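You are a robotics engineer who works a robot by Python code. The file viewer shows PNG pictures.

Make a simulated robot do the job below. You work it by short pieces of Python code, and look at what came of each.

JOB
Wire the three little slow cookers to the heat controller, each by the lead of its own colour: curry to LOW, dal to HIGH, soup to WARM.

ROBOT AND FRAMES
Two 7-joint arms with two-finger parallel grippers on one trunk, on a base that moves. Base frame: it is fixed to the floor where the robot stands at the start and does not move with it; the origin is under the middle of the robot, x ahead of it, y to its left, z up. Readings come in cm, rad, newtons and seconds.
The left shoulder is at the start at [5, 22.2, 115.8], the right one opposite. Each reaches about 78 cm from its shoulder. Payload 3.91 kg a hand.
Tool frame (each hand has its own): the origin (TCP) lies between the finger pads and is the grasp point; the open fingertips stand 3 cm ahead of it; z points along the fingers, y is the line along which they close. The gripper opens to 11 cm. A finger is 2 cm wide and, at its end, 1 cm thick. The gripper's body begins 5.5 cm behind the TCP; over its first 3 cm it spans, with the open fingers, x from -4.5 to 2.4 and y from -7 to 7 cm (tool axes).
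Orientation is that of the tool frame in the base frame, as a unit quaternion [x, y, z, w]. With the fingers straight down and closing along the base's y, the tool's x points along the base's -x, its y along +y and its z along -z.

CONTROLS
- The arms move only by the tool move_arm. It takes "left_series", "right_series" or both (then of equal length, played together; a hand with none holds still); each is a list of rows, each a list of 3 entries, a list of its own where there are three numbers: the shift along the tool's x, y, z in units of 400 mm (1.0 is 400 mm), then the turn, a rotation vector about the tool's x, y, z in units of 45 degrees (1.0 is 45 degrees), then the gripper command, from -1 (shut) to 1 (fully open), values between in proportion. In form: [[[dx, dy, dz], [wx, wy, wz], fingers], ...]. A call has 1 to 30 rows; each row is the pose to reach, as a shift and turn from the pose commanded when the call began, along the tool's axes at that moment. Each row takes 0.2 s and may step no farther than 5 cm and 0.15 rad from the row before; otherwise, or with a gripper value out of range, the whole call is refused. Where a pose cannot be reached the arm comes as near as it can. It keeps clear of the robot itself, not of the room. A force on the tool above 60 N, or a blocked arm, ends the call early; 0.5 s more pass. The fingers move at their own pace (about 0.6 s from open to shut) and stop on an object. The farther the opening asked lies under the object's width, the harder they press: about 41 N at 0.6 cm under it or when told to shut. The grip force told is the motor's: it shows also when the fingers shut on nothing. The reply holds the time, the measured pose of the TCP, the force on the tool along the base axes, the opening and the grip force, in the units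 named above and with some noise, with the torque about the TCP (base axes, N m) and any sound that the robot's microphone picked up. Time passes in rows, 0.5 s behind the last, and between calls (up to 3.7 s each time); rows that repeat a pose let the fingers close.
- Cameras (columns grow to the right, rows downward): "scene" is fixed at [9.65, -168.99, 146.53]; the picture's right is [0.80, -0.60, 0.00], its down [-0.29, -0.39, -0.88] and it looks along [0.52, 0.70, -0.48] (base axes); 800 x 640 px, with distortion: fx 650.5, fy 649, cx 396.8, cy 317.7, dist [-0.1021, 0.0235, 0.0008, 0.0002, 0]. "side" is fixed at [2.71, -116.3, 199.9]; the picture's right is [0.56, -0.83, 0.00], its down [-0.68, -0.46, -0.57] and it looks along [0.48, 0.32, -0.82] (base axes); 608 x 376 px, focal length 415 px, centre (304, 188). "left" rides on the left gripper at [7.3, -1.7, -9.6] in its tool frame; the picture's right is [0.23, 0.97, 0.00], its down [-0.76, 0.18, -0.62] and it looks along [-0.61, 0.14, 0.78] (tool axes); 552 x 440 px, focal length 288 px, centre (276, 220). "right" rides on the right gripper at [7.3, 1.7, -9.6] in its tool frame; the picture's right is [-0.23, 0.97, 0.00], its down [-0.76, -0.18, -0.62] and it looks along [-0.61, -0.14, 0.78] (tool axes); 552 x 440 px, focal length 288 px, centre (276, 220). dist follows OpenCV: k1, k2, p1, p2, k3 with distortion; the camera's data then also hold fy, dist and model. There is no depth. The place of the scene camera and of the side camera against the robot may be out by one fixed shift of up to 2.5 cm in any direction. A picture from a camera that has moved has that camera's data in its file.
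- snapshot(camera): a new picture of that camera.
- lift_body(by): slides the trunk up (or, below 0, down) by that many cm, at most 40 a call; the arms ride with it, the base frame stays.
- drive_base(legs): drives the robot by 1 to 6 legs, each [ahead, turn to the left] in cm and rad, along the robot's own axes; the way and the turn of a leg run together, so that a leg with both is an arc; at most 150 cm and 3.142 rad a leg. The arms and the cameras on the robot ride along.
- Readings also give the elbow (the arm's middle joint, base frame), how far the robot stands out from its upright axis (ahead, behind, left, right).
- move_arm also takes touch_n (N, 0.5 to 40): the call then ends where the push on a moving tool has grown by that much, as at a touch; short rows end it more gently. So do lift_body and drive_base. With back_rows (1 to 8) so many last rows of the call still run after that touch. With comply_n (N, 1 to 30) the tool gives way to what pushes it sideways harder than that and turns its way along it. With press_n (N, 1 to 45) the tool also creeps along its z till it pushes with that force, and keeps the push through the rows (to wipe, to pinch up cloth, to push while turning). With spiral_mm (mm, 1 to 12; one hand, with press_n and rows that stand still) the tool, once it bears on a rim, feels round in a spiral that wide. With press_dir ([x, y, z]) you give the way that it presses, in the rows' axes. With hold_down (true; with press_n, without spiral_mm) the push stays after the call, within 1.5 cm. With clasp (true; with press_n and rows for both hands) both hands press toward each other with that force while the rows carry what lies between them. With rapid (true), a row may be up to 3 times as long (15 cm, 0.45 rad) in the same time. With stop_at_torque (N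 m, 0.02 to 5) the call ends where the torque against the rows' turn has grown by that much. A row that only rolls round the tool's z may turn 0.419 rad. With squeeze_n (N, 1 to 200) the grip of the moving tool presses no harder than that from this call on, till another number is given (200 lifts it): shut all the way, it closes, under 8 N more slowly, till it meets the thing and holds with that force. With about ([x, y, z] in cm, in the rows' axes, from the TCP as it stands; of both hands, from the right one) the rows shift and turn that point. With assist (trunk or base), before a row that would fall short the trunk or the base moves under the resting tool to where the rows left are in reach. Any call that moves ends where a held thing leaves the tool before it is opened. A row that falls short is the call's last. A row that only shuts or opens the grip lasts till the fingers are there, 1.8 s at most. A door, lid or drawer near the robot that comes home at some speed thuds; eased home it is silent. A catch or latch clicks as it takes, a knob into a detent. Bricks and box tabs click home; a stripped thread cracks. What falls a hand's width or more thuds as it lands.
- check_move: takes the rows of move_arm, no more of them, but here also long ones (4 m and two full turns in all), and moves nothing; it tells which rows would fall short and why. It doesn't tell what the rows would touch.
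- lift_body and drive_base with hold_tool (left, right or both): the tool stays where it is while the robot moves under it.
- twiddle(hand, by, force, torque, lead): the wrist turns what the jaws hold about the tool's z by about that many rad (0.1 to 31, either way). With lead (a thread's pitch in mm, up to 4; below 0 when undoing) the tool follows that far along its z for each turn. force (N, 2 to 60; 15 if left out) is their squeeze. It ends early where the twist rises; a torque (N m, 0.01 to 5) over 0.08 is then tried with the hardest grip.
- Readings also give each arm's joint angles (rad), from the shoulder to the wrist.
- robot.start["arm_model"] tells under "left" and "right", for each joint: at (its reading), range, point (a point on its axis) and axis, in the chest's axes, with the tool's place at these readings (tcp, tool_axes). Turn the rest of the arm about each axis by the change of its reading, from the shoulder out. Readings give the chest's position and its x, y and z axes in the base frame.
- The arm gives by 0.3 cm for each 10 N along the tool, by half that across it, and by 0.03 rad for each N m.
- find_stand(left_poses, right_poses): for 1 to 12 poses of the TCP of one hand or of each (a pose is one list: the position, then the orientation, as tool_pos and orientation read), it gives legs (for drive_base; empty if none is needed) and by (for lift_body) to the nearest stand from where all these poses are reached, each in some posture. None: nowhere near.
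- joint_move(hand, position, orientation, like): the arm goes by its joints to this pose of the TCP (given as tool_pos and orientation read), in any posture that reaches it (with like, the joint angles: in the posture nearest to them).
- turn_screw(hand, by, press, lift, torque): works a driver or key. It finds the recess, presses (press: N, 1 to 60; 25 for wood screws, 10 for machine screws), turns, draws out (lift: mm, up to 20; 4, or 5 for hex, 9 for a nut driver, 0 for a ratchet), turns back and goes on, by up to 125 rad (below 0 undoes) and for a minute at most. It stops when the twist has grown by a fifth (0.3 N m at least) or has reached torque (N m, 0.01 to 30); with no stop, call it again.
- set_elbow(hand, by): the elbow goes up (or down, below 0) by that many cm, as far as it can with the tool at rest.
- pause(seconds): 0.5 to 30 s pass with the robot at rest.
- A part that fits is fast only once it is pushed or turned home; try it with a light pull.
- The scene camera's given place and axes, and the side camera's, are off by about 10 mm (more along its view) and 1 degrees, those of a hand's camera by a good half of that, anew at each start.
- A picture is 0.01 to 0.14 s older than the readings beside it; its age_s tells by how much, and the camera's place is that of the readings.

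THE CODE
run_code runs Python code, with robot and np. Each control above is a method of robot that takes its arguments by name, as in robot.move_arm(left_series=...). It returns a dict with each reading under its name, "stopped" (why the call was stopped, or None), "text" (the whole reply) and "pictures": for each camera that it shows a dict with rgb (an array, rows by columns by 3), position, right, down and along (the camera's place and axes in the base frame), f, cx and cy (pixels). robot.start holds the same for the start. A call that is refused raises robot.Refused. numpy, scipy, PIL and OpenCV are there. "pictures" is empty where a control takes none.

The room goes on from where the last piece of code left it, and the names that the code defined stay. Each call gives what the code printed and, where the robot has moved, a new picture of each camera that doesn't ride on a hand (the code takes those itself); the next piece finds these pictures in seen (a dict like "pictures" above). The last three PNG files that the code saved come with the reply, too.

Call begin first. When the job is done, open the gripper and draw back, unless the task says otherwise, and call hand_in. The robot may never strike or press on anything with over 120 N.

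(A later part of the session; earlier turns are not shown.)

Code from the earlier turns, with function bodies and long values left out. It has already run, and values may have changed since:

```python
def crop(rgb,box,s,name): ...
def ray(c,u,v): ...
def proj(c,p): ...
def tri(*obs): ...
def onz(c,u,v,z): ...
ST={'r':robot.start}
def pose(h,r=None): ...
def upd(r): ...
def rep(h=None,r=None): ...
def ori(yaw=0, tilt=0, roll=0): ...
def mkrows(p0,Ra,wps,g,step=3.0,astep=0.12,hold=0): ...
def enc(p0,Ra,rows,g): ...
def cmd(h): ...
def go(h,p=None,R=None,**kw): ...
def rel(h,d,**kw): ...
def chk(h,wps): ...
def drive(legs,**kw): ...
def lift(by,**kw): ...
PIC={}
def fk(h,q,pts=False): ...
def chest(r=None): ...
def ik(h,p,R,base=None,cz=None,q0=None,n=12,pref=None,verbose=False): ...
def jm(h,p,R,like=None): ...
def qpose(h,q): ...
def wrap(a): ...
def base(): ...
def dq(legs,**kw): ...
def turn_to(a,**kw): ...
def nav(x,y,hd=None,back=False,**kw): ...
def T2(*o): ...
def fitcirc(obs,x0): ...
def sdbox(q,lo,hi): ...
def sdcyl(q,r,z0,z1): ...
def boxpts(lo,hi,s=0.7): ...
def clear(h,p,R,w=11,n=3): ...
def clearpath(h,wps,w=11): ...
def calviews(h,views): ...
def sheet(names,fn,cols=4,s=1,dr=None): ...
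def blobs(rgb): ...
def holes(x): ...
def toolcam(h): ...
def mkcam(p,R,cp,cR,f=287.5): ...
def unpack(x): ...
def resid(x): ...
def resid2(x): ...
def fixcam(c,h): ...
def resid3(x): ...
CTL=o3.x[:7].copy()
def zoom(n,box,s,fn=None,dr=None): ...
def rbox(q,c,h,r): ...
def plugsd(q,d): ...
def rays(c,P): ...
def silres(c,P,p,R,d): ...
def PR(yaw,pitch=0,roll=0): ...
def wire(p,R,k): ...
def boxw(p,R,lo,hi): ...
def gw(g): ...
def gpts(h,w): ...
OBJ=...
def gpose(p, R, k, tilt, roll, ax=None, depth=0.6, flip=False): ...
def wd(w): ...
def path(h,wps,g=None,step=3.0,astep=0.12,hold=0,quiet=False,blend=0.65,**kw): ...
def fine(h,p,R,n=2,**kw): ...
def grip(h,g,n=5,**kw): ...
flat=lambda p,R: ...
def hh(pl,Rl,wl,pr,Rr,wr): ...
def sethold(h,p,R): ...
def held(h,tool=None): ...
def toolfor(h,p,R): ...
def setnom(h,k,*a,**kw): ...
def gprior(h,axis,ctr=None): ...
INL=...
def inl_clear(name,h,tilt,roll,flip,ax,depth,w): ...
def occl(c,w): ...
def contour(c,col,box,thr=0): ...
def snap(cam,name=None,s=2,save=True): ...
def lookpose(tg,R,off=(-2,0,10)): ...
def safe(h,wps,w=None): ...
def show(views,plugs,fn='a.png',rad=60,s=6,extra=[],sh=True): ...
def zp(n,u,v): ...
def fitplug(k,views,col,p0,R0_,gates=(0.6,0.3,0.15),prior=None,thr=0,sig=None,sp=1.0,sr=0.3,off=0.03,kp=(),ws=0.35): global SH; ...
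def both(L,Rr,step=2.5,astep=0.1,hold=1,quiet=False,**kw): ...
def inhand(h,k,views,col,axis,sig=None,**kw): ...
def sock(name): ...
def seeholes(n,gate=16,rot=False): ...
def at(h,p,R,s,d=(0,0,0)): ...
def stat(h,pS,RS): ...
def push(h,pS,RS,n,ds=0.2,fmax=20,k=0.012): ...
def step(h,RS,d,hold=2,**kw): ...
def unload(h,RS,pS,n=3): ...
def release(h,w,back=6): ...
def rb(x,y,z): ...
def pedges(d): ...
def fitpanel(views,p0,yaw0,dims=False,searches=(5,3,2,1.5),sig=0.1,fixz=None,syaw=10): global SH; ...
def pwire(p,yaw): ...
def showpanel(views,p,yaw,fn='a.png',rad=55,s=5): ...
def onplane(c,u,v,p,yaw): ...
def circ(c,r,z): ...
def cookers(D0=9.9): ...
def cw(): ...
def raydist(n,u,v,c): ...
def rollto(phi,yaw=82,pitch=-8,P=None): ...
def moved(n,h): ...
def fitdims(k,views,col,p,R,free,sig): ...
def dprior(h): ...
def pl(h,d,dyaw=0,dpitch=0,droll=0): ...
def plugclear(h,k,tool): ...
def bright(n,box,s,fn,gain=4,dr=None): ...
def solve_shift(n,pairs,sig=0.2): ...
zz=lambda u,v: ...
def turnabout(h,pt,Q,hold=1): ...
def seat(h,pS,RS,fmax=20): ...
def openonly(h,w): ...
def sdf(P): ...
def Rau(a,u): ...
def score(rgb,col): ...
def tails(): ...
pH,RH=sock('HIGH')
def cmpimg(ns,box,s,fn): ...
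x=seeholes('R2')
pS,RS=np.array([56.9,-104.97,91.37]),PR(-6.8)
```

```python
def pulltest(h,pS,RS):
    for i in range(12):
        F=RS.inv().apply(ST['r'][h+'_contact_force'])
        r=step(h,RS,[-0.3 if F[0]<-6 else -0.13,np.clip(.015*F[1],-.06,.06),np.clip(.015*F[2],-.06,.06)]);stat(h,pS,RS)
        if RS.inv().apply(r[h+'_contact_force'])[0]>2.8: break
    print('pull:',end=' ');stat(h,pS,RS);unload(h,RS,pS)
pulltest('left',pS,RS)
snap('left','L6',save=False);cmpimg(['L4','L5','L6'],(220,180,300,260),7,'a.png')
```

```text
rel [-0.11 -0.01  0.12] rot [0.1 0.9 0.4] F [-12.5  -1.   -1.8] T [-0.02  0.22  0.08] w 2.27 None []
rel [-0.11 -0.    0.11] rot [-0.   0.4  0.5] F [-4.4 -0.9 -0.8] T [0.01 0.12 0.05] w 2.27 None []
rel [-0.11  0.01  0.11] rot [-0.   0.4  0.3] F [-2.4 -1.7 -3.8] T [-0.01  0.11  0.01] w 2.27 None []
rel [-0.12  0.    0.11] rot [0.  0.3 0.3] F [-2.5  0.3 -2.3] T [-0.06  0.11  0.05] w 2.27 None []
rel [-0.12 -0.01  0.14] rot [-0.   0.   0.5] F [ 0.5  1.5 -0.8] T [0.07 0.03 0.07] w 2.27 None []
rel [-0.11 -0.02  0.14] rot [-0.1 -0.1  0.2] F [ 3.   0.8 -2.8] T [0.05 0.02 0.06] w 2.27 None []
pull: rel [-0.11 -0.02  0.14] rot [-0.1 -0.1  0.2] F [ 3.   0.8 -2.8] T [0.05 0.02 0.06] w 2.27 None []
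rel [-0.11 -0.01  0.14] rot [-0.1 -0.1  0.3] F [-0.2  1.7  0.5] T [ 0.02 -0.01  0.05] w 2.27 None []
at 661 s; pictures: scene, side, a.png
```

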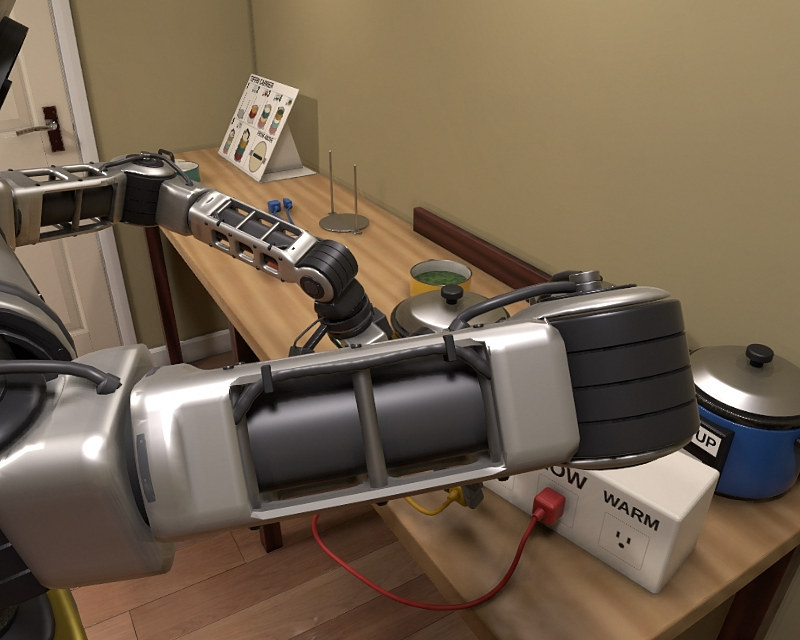

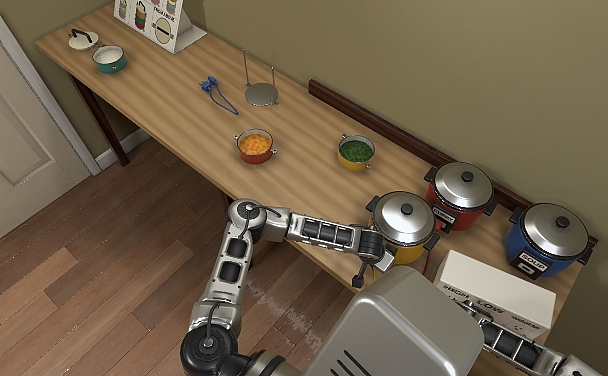

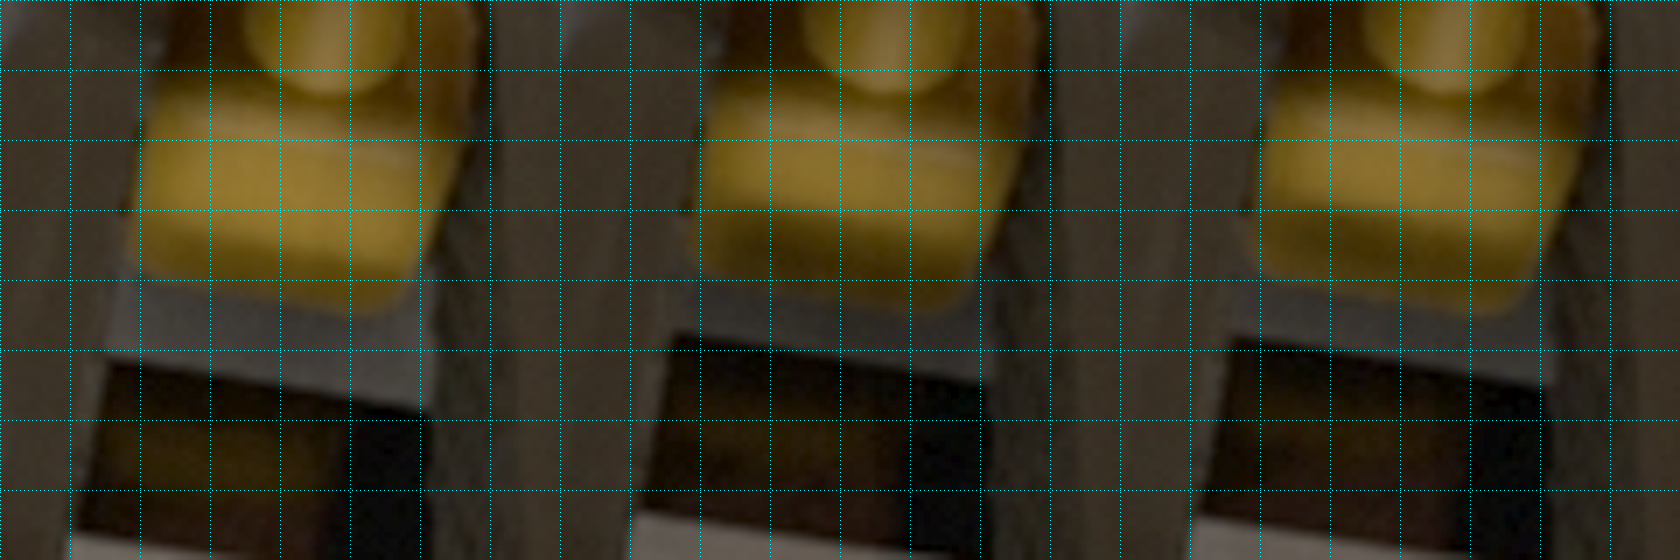

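```python
snap('right','R3',save=False);x2=seeholes('R3')
pS,RS=pH+(x[:3]+x2[:3])/2,RH
go('right',*pl('right',[-2.7,0,0]),step=0.4,hold=1,quiet=True);fine('right',*pl('right',[-2.7,0,0]),n=1);stat('right',pS,RS)
snap('right','R4',save=False);seeholes('R4')
push('right',pS,RS,7,ds=0.2,fmax=5)
snap('right','R5',save=False);cmpimg(['R3','R4','R5'],(245,190,325,270),7,'a.png')
```

```text
R3 sockets [0, 2] shift [-0.02 -0.07 -0.05] yaw -0.1 res 0.3
rel [-2.75  0.01 -0.03] rot [ 0.   0.3 -0.1] F [-0.   0.7 -0.5] T [ 0.03 -0.01 -0.04] w 2.67 None []
R4 sockets [2] shift [-0.08 -0.   -0.02] yaw -0.03 res 0.4
rel [-2.56 -0.24 -0.05] rot [ 0.   0.3 -0.1] F [-0.3  0.2 -0.2] T [ 0.06  0.01 -0.01] w 2.67 None []
rel [-2.39  0.1   0.02] rot [ 0.   0.3 -0.1] F [ 0.3  0.1 -0.5] T [ 0.06 -0.02 -0.02] w 2.67 None []
rel [-2.06  0.1  -0.06] rot [ 0.   0.3 -0.1] F [0.4 0.2 0. ] T [0.01 0.01 0.  ] w 2.67 None []
rel [-2.01 -0.18 -0.13] rot [ 0.   0.3 -0.1] F [-0.7  0.2 -0.4] T [ 0.03 -0.   -0.01] w 2.67 None []
rel [-1.75  0.02  0.18] rot [0.  0.4 0.1] F [-1.6  1.1  0.1] T [0.04 0.04 0.01] w 2.67 None []
rel [-1.43  0.09  0.06] rot [0.1 0.4 0.2] F [-1.2  1.6 -0.9] T [0.11 0.07 0.1 ] w 2.67 None []
rel [-1.45  0.02  0.06] rot [0.1 0.6 0.2] F [-1.9  2.4 -0.6] T [0.08 0.03 0.08] w 2.67 None []
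at 669 s; pictures: scene, side, a.png
```

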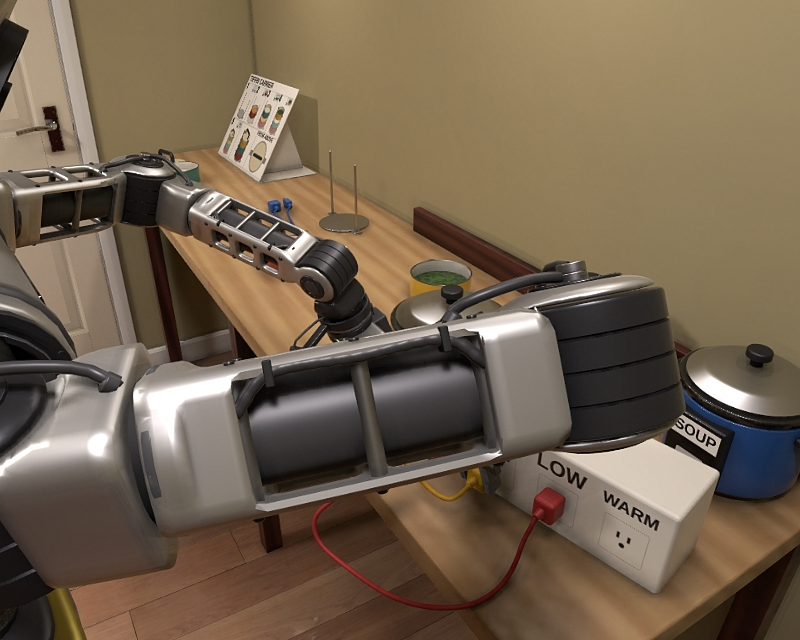

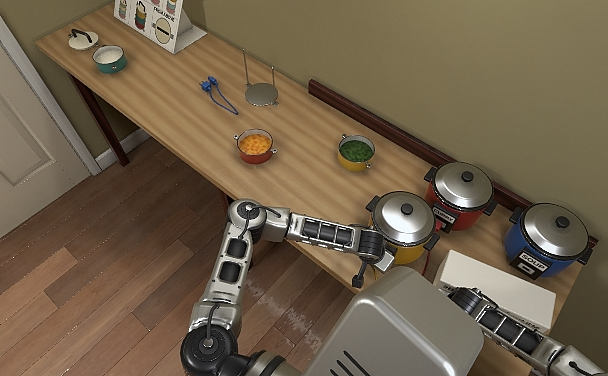

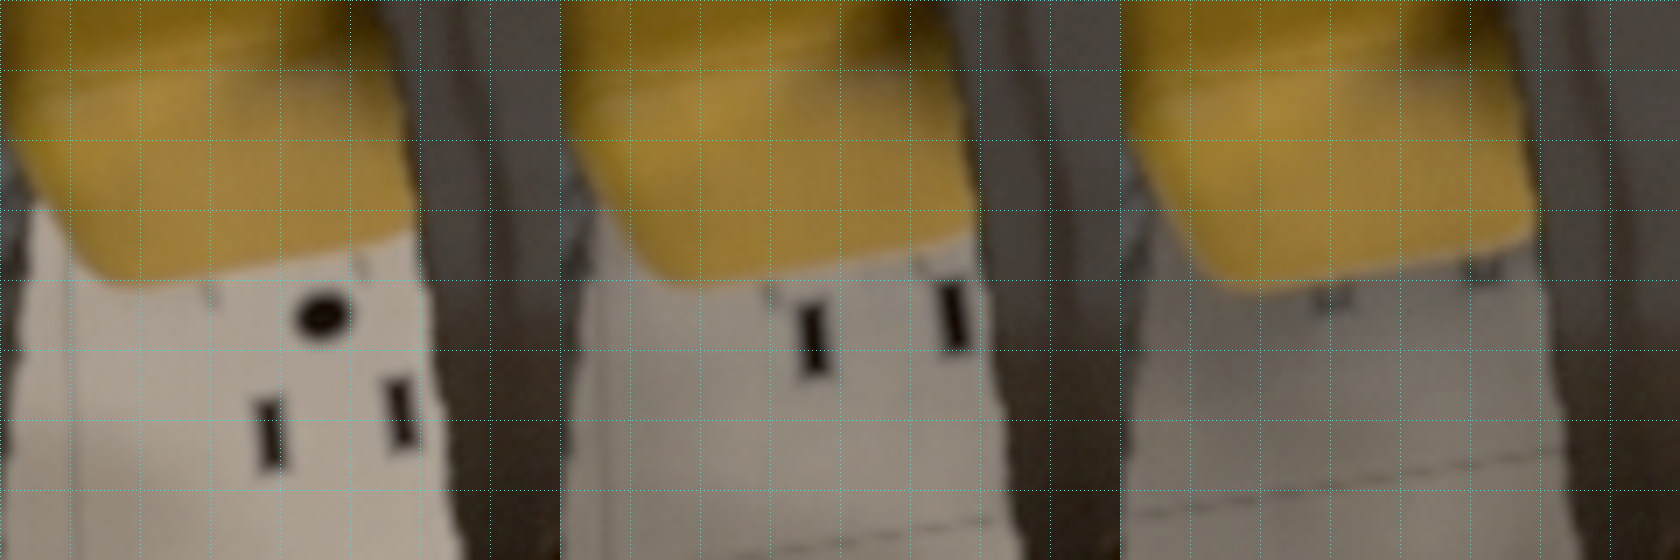

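```python
push('right',pS,RS,12,ds=0.2,fmax=16,k=0.02)
snap('right','R6',save=False);cmpimg(['R5','R6'],(230,160,330,280),6,'a.png')
```

```text
rel [-1.27  0.08 -0.04] rot [0.1 0.6 0.2] F [-2.1  2.3 -0.5] T [0.07 0.03 0.06] w 2.67 None []
rel [-1.1   0.03  0.  ] rot [0.2 0.7 0.1] F [-3.5  1.3  0.1] T [0.07 0.05 0.05] w 2.67 None []
rel [-0.98  0.06  0.06] rot [0.  0.7 0.1] F [-5.   0.9  1.2] T [ 0.07  0.04 -0.01] w 2.67 None []
rel [-0.81  0.09 -0.02] rot [0.  0.7 0.1] F [-5.5  0.5  0.8] T [0.11 0.07 0.01] w 2.67 None []
rel [-0.71  0.04 -0.01] rot [-0.   0.9 -0.1] F [-9.2 -1.   2. ] T [ 0.07  0.08 -0.02] w 2.67 None []
rel [-0.58 -0.09 -0.1 ] rot [ 0.2  1.  -0. ] F [-9.3 -0.5  1.5] T [0.11 0.15 0.01] w 2.67 None []
rel [-0.52  0.09 -0.09] rot [-0.   1.3 -0.1] F [-10.9  -0.1  -0.1] T [ 0.1   0.25 -0.03] w 2.67 None []
rel [-0.41  0.09  0.06] rot [-0.   1.4 -0.1] F [-13.2  -0.6   1.2] T [ 0.12  0.24 -0.03] w 2.67 None []
rel [-0.05  0.03  0.02] rot [0.1 1.4 0.1] F [-11.9   0.7   0.2] T [ 0.13  0.23 -0.01] w 2.67 None ['heard: snap']
rel [0.12 0.19 0.02] rot [ 0.   1.4 -0.2] F [-14.   -0.2   1.1] T [ 0.11  0.19 -0.08] w 2.67 None []
rel [ 0.25  0.26 -0.03] rot [ 0.1  1.  -0.4] F [-13.4   2.2  -1.8] T [ 0.07  0.13 -0.23] w 2.67 None []
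rel [0.29 0.34 0.03] rot [ 0.2  1.  -0.4] F [-15.8   2.1   0.3] T [ 0.07  0.02 -0.27] w 2.67 None []
at 680 s; pictures: scene, side, a.png
```

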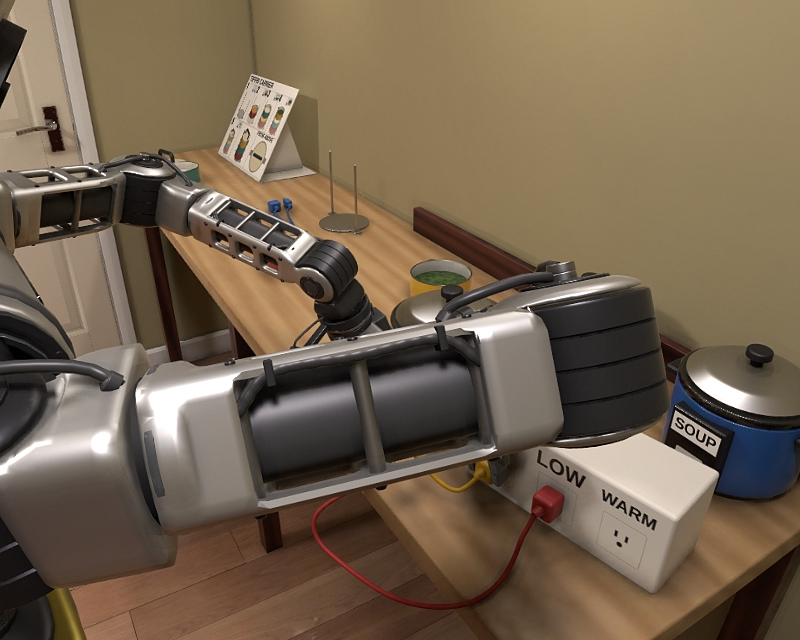

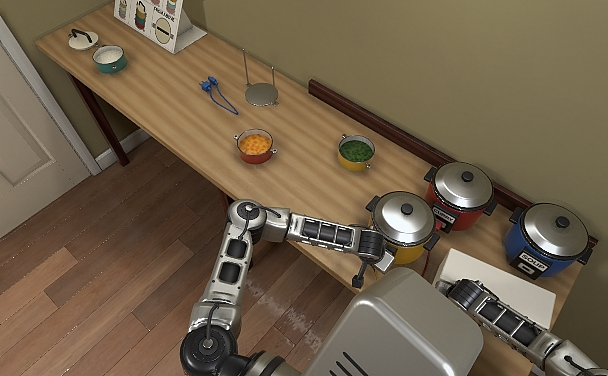

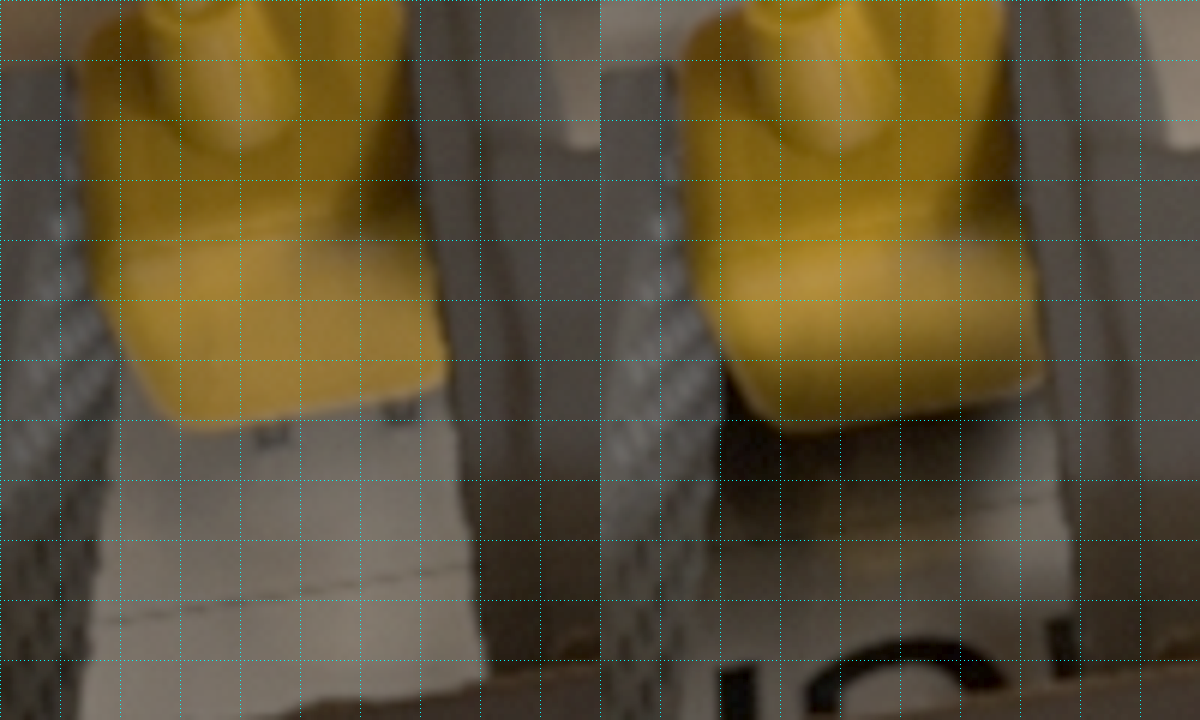

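```python
pulltest('right',pS,RS)
F=np.array(ST['r']['left_contact_force']);print(F)
snap('right','R7',save=False)
openonly('right',3.8);openonly('left',3.4);rep()
snap('right','R8');snap('left','L8')
```

```text
rel [0.3  0.34 0.03] rot [ 0.2  0.8 -0.3] F [-9.3  3.3 -0.2] T [ 0.11  0.06 -0.22] w 2.67 None []
rel [0.29 0.33 0.02] rot [ 0.2  0.8 -0.3] F [-1.5  2.5 -1.9] T [ 0.09  0.07 -0.12] w 2.67 None []
rel [0.29 0.32 0.02] rot [-0.   0.7 -0.3] F [-0.3  0.4 -3.1] T [ 0.07  0.11 -0.11] w 2.67 None []
rel [0.29 0.33 0.02] rot [ 0.1  0.4 -0.3] F [ 2.8  1.3 -1.1] T [ 0.08  0.01 -0.06] w 2.67 None []
rel [0.29 0.33 0.02] rot [ 0.1  0.2 -0. ] F [ 5.5  0.8 -2.6] T [ 0.12 -0.01 -0.04] w 2.67 None []
pull: rel [0.29 0.33 0.02] rot [ 0.1  0.2 -0. ] F [ 5.5  0.8 -2.6] T [ 0.12 -0.01 -0.04] w 2.67 None []
rel [0.28 0.33 0.02] rot [ 0.1  0.3 -0.2] F [0.9 0.1 0.4] T [ 0.09 -0.11 -0.1 ] w 2.67 None []
[-0.1  1.1  0.5]
left p [  54.25 -104.76   93.67] x [-0.94  0.12 -0.34] z [ 0.33 -0.04 -0.94] F [0.4, -0.1, 0.0] T [0.01, -0.03, 0.02] w 3.39 g 0.0
right p [  54.29 -126.67   94.17] x [-0.94 -0.1  -0.33] z [ 0.33  0.04 -0.94] F [0.4, -0.6, -0.5] T [-0.02, -0.02, 0.0] w 3.76 g 0.1
  t 689.4 stopped None base [3.13, -115.88, 0.028] chest [3.38, -115.97, 124.39]
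   ["left joints allow a turn about the tool's z of: [4.189, -2.967]"]
at 689 s; pictures: scene, side, R8.png, L8.png
```

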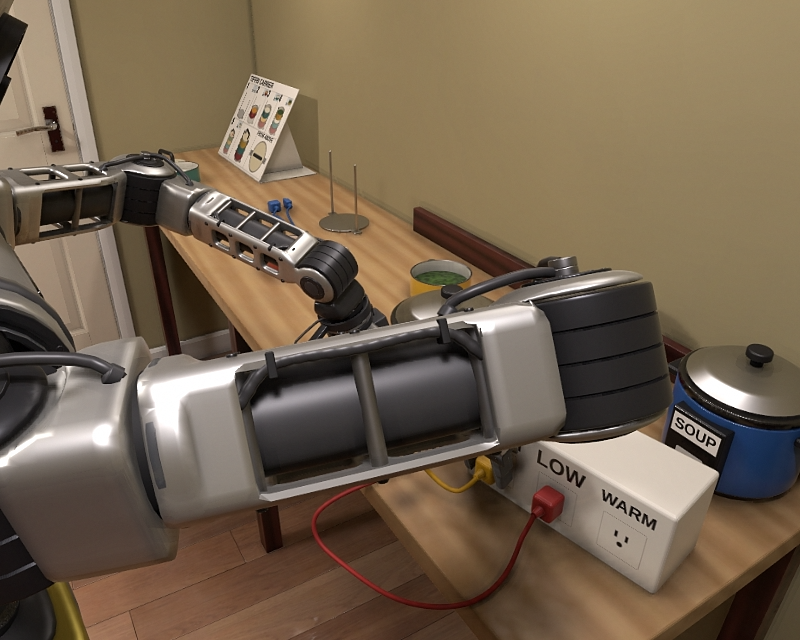

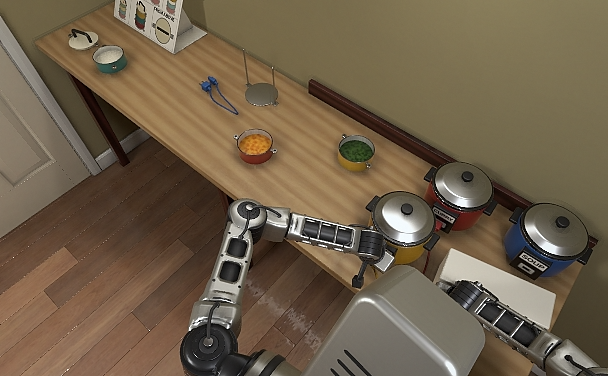

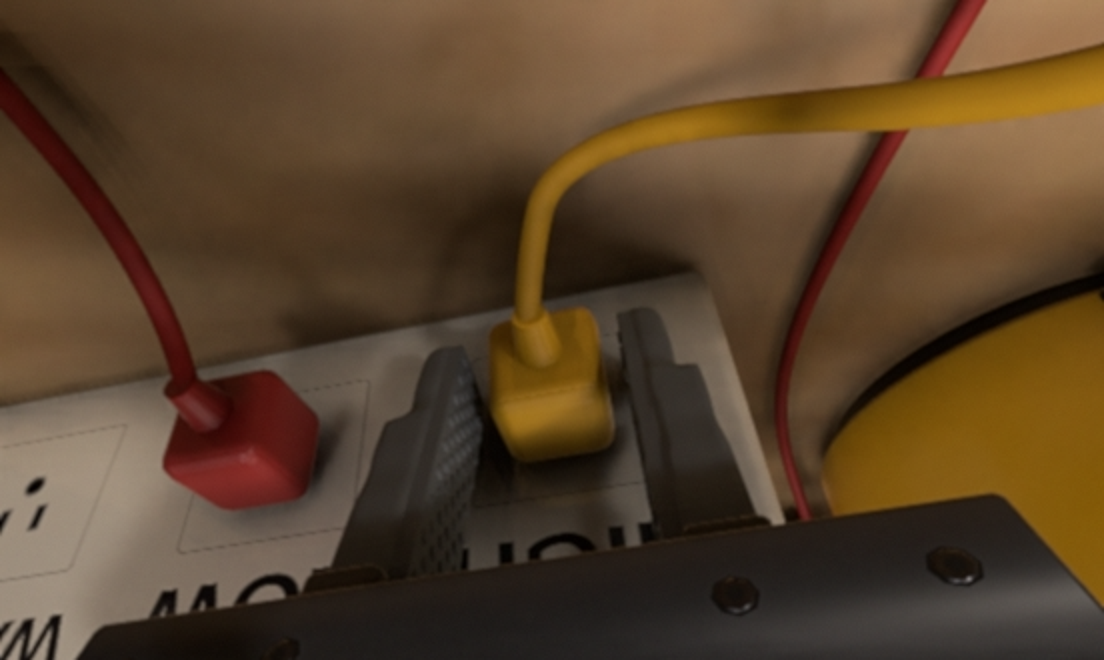

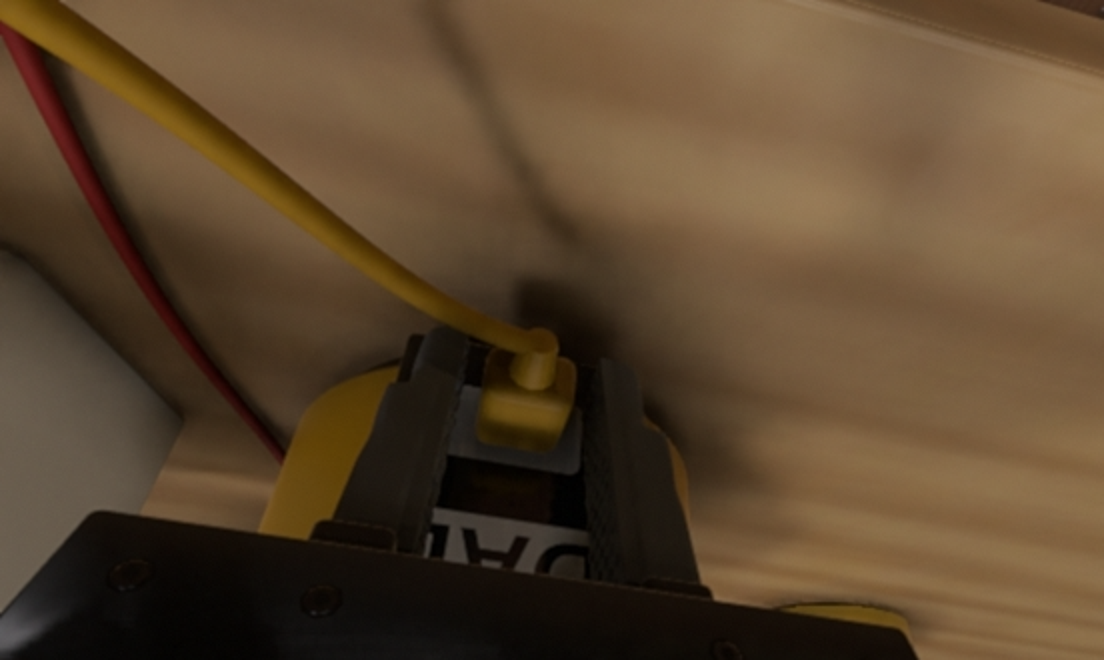

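```python
for h in ('left','right'):
    p,R=cmd(h);a=p-R.apply([0,0,4]);wps=[(a,R),(a+[-1.5,0,12],R)];print(safe(h,wps))
    path(h,wps,step=0.6,touch_n=4,hold=1)
snap('right','R9');snap('left','L9')
```

```text
((1.33, 'fing', 'dal'), (10.86, 'body', 'body'))
left p [  51.22 -104.41  109.46] x [-0.94  0.12 -0.34] z [ 0.33 -0.04 -0.94] F [-0.1, -1.1, -0.2] T [0.02, -0.01, 0.01] w 3.39 g 0.0
  t 696.4 stopped None base [3.13, -115.88, 0.028] chest [3.38, -115.97, 124.39]
   ["left joints allow a turn about the tool's z of: [4.014, -1.92]"]
((0.83, 'fing', 'ctl'), (11.28, 'body', 'body'))
right p [  51.39 -126.74  109.76] x [-0.94 -0.1  -0.33] z [ 0.33  0.04 -0.94] F [0.1, -0.4, -0.1] T [0.01, 0.01, -0.03] w 3.76 g 0.1
  t 703.2 stopped None base [3.13, -115.88, 0.028] chest [3.44, -116.06, 124.05]
   ["right joints allow a turn about the tool's z of: [1.745, -4.189]"]
at 703 s; pictures: scene, side, R9.png, L9.png
```

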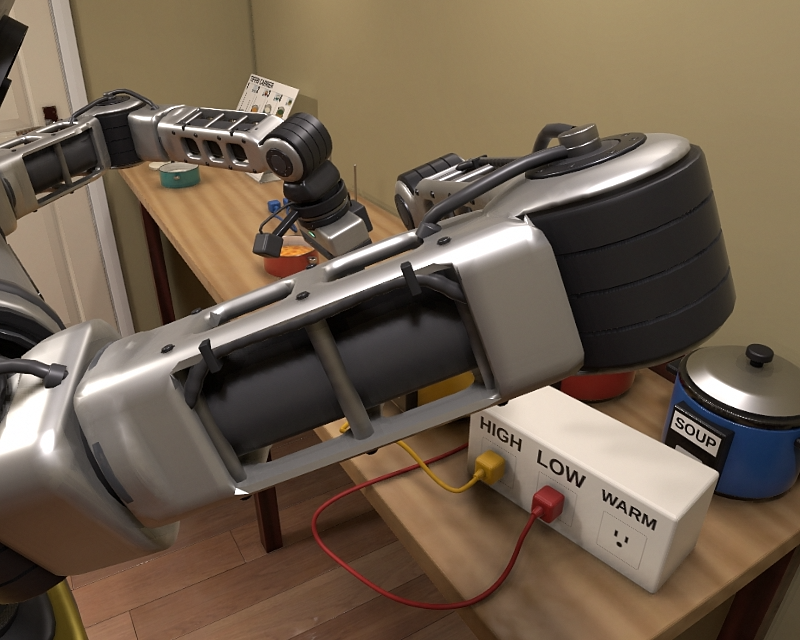

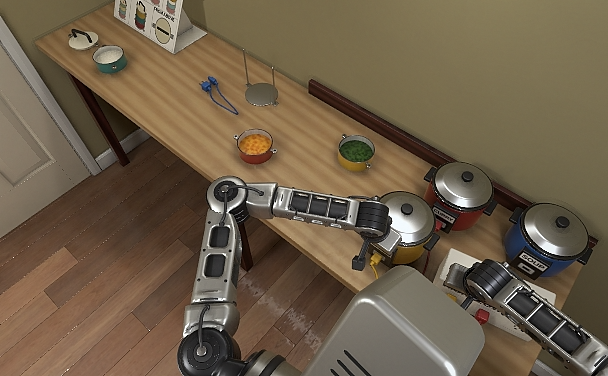

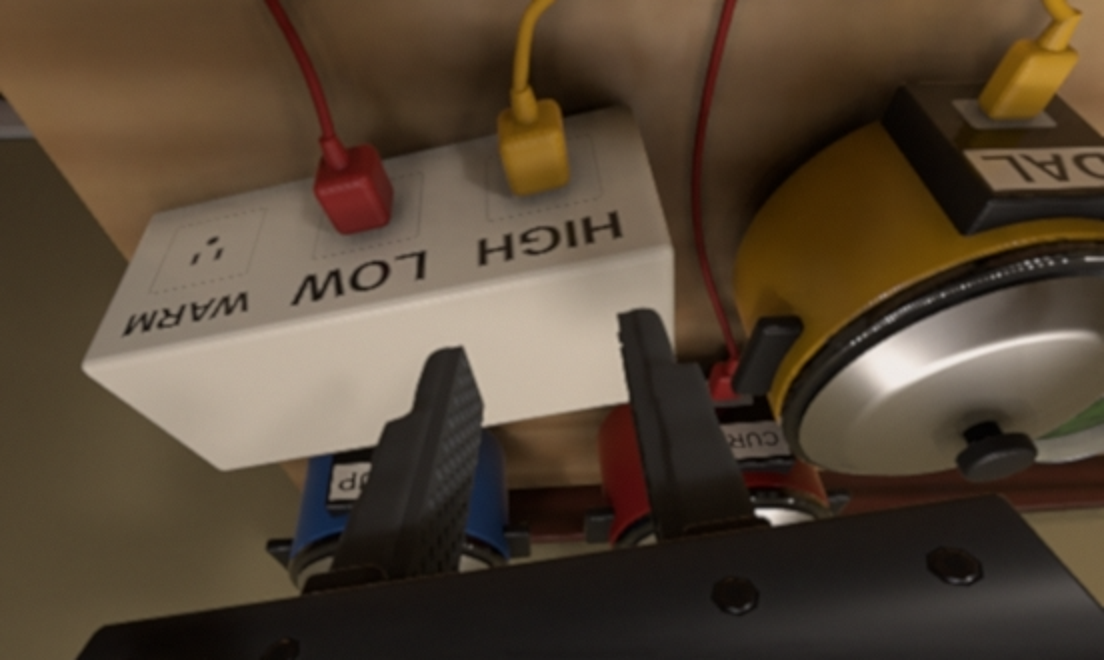

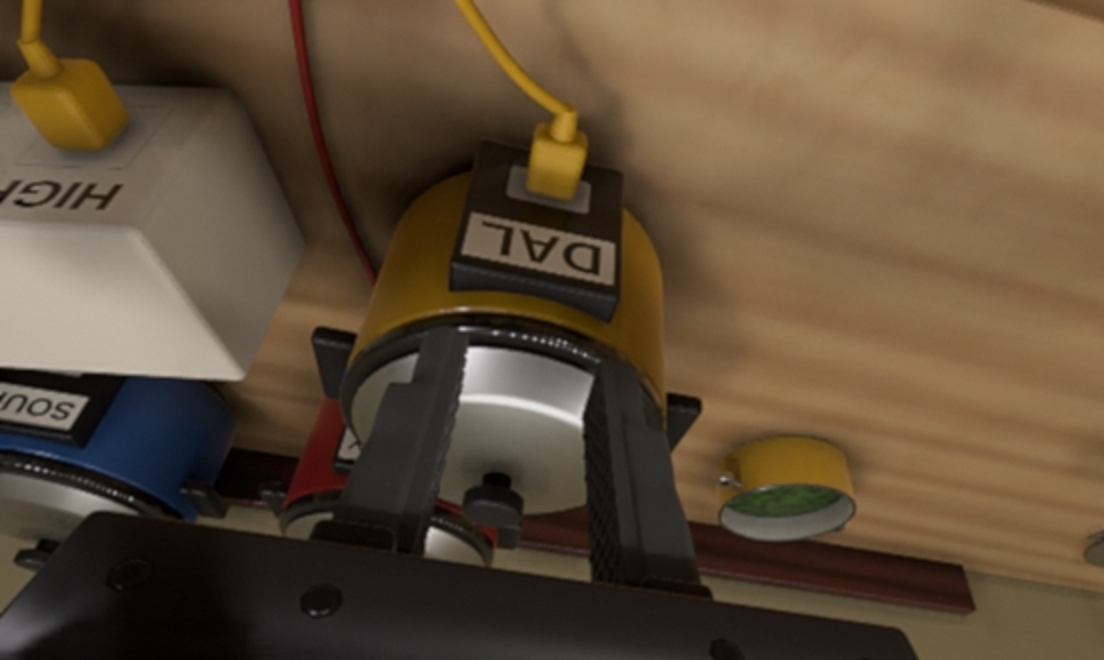

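```python
p,R=cmd('left');go('left',p+[-4,4,8],R,step=2,quiet=True)
pW,RW=sock('WARM')
VW=[lookpose(pW+[0,3,0],ori(7,35,0),off=(-2,0,13)),([66,-141,108],ori(-6,10,0)),([66,-143,110],ori(40,15,0))]
VW[0]=(VW[0][0]+[0,0,1],VW[0][1])
for i,(p,R) in enumerate(VW):
    wps=[(np.r_[np.array(p)[:2],112],R),(p,R)] if i==0 else [(np.r_[cmd('right')[0][:2],111],cmd('right')[1]),(p,R)]
    s=safe('right',wps,8);print(p,s);r=chk('right',wps)
    if 'every row' in r['text'] and s[0][0]>2.5:
        path('right',wps,g=wd(8),step=2,hold=2,quiet=True);snap('right','G%d'%i)
```

```text
[  49.49 -141.63  102.48] ((6.61, 'fing', 'ctl'), (17.9, 'body', 'body'))
every row is in reach
[66, -141, 108] ((6.62, 'fing', 'ctl'), (30.53, 'body', 'body'))
every row is in reach
[66, -143, 110] ((8.07, 'fing', 'ctl'), (30.54, 'body', 'cam'))
every row is in reach
at 713 s; pictures: scene, side, G0.png, G1.png, G2.png
```

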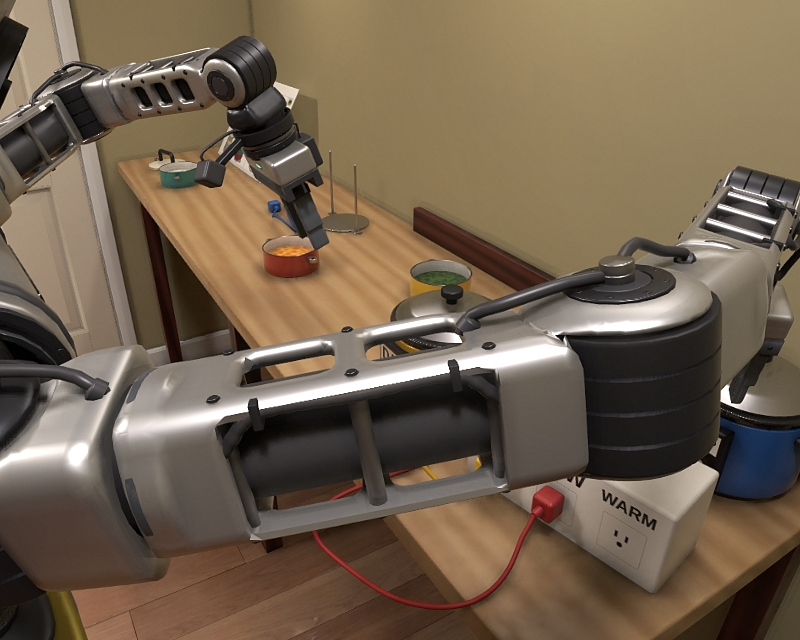

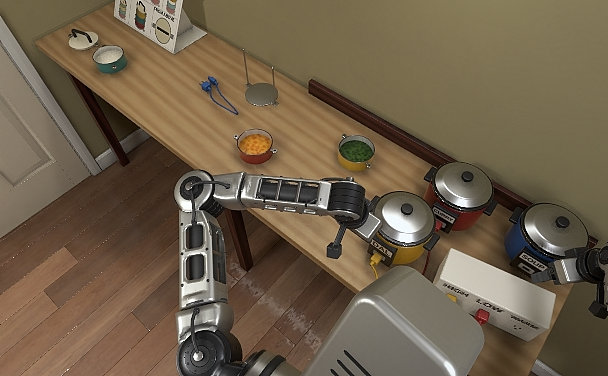

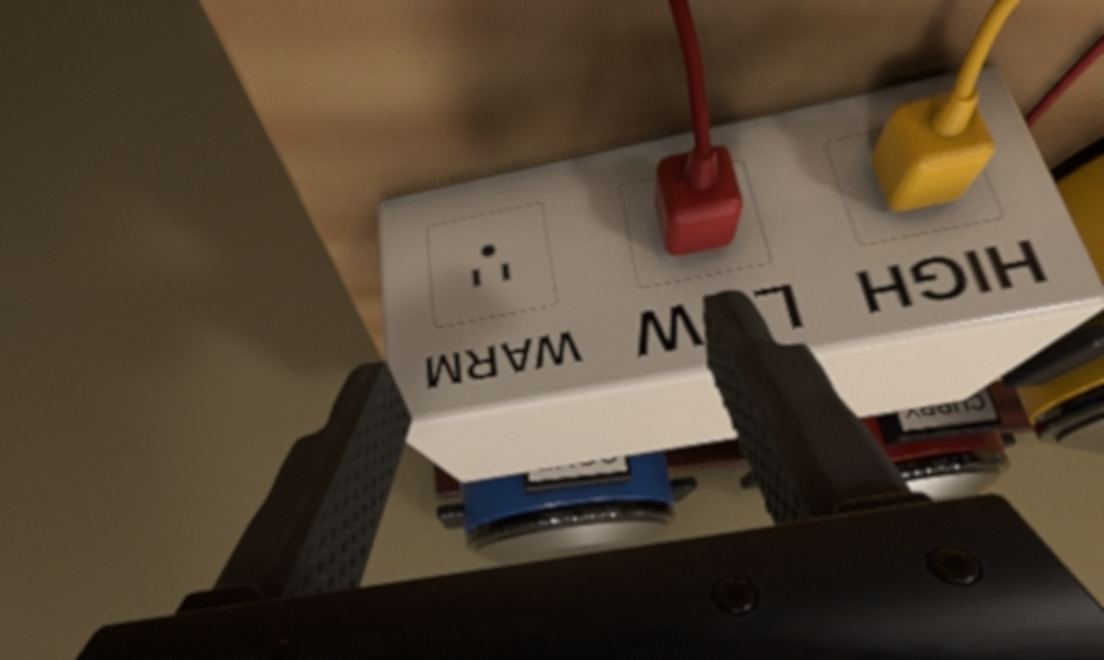

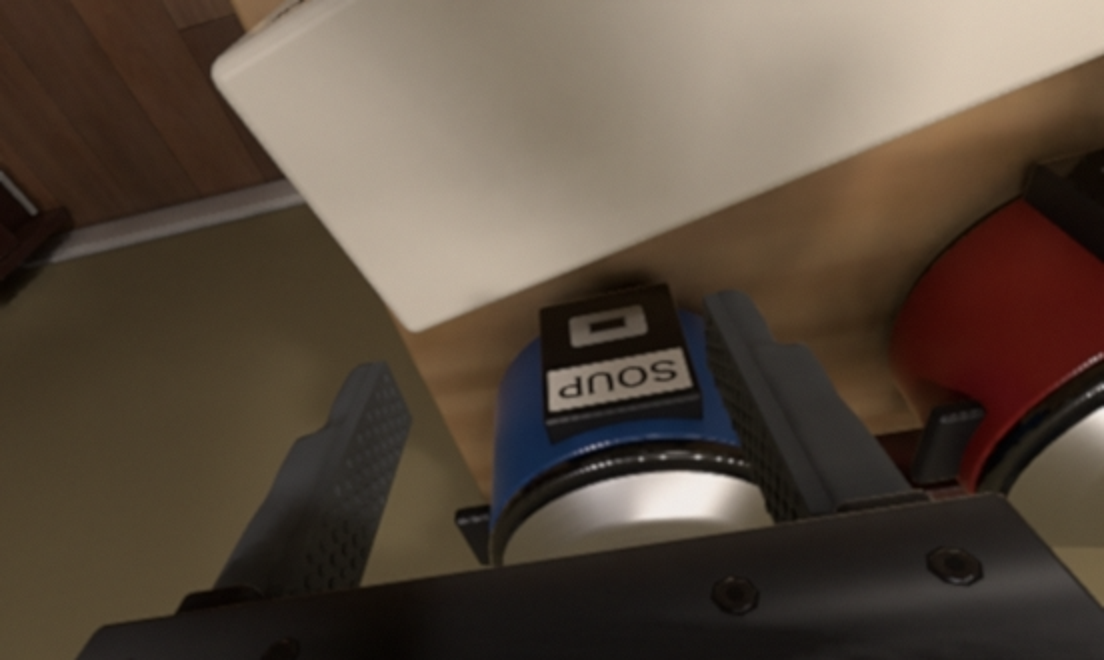

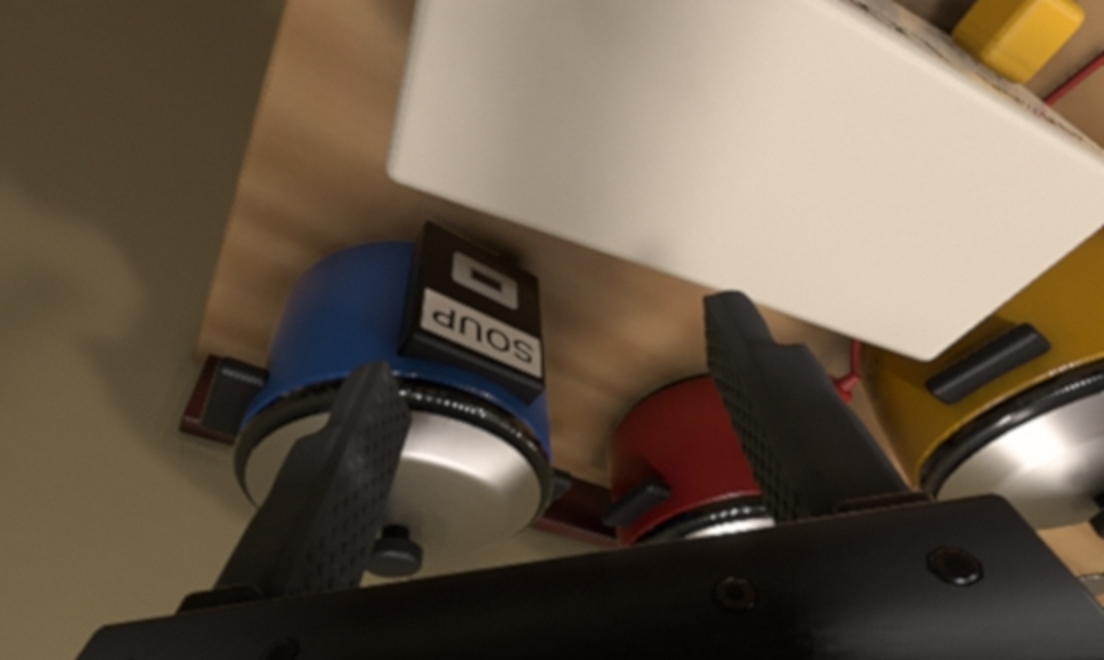

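```python
print(OBJ)
c1=T2(('G1',414,333),('G2',390,178),('G0',463,483));print('back right top',c1)
zt=98.2
for n,uv in (('G1',(414,333)),('G1',(212,72)),('G1',(1100,57)),('G2',(390,178)),('G2',(930,361)),('G2',(1100,226)),('G2',(415,5)),('G0',(407,438))):
    print(n,uv,onz(PIC[n],uv[0]/2,uv[1]/2,zt))
x=seeholes('G0')
pp,yw,_=fitpanel(['G1','G2'],INL['soup'][0],INL['soup'][1],sig=0.1)
showpanel(['G1','G2'],pp,yw,rad=50,s=6)
```

```text
{'ctl': {'c': array([  62.4, -134.5]), 'yaw': 6.7}, 'dal': {'c': array([  66.56, -106.09]), 'yaw': np.float64(-6.6698738370448245)}, 'curry': {'c': array([  86.14, -115.56]), 'yaw': np.float64(-4.429978228549425)}, 'soup': {'c': array([  85.89, -141.62]), 'yaw': np.float64(-6.490171853093962)}}
back right top (array([  68.72, -147.1 ,   98.49]), array([0.22, 0.19, 0.12]))
G1 (414, 333) [  68.75 -147.02   98.2 ]
G1 (212, 72) [  59.09 -147.88   98.2 ]
G1 (1100, 57) [  66.79 -124.48   98.2 ]
G2 (390, 178) [  68.95 -147.28   98.2 ]
G2 (930, 361) [  66.49 -120.42   98.2 ]
G2 (1100, 226) [  58.43 -121.31   98.2 ]
G2 (415, 5) [  63.69 -148.     98.2 ]
G0 (407, 438) [  61.15 -147.93   98.2 ]
G0 sockets [2] shift [-0.04  0.27  0.15] yaw -0.03 res 0.5
['G1', 'G2'] p [  76.27 -140.56   91.44] yaw -6.65 n [72, 72] cost 20.4 dims  sh [-0.07  0.11 -0.08  0.07 -0.11  0.08]
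at 713 s; pictures: a.png
```

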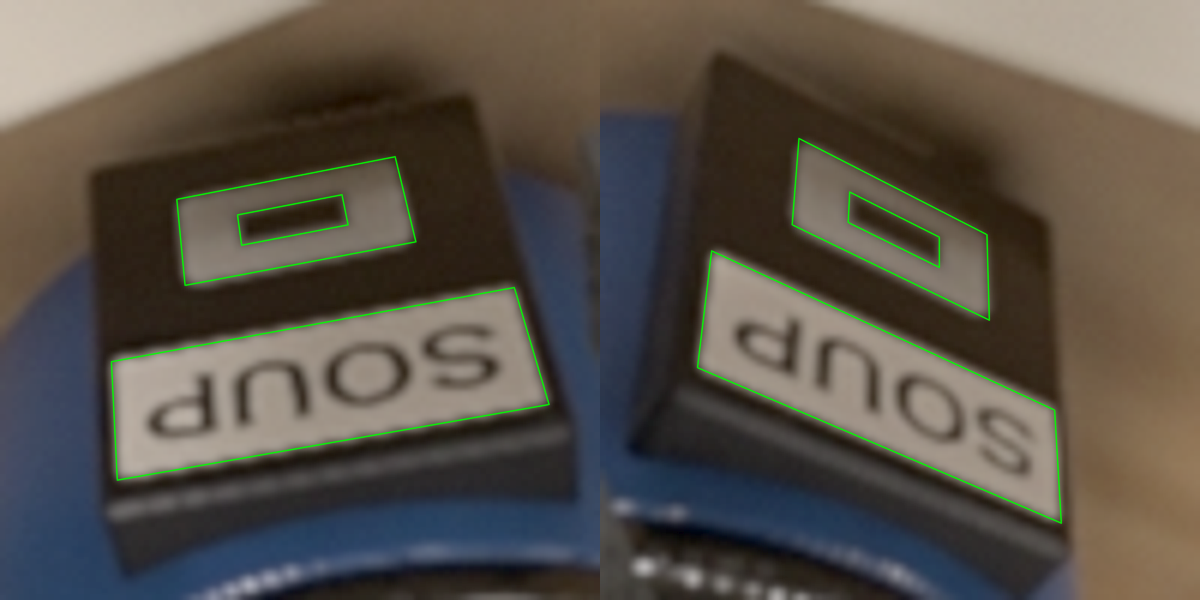

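```python
OBJ['ctl']={'c':np.array([62.67,-134.25]),'yaw':5.2}
INL['soup']=(np.array([76.24,-140.54,91.42]),-6.55)
Hw=holes(CTL)[2].mean(0)+[0.05,0.27,0.03]
CTL[3]=np.radians(5.2);CTL[:3]+=Hw-holes(CTL)[2].mean(0);print(CTL,sock('WARM')[0])
for t in (12,14,16,18):
    for ax in (-1.5,-1.7):
        for dp in (0.3,0.55):
            print(t,ax,dp,inl_clear('soup','left',t,0,False,ax,dp,2.3))
go('right',[58,-146,116],ori(0,15,0),step=2,quiet=True)
wps=[([40,-152,118],ori(-70,50,0))];print(safe('right',wps));r=chk('right',wps)
if 'every row' in r['text']: path('right',wps,step=2.5,hold=2,quiet=True);snap('right','K0')
```

```text
[  57.8  -134.8    92.41    0.09    8.49    0.63    1.19] [  58.57 -143.25   92.01]
12 -1.5 0.3 ((0.67, 'body', 'soup'), (0.42, 'fing', 'soup'))
12 -1.5 0.55 ((0.43, 'body', 'soup'), (0.36, 'fing', 'soup'))
12 -1.7 0.3 ((0.72, 'body', 'soup'), (0.62, 'fing', 'soup'))
12 -1.7 0.55 ((0.48, 'body', 'soup'), (0.56, 'fing', 'soup'))
14 -1.5 0.3 ((0.74, 'body', 'ctl'), (0.41, 'fing', 'soup'))
14 -1.5 0.55 ((0.5, 'body', 'ctl'), (0.35, 'fing', 'soup'))
14 -1.7 0.3 ((0.74, 'body', 'ctl'), (0.61, 'fing', 'soup'))
14 -1.7 0.55 ((0.5, 'body', 'ctl'), (0.55, 'fing', 'soup'))
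16 -1.5 0.3 ((0.58, 'body', 'ctl'), (0.41, 'fing', 'soup'))
16 -1.5 0.55 ((0.34, 'body', 'ctl'), (0.34, 'fing', 'soup'))
16 -1.7 0.3 ((0.58, 'body', 'ctl'), (0.61, 'fing', 'soup'))
16 -1.7 0.55 ((0.34, 'body', 'ctl'), (0.54, 'fing', 'soup'))
18 -1.5 0.3 ((0.42, 'body', 'ctl'), (0.41, 'fing', 'soup'))
18 -1.5 0.55 ((0.18, 'body', 'ctl'), (0.34, 'fing', 'soup'))
18 -1.7 0.3 ((0.42, 'body', 'ctl'), (0.61, 'fing', 'soup'))
18 -1.7 0.55 ((0.18, 'body', 'ctl'), (0.54, 'fing', 'soup'))
((14.69, 'fing', 'ctl'), (27.73, 'body', 'wrist'))
every row is in reach
at 718 s; pictures: scene, side, K0.png
```

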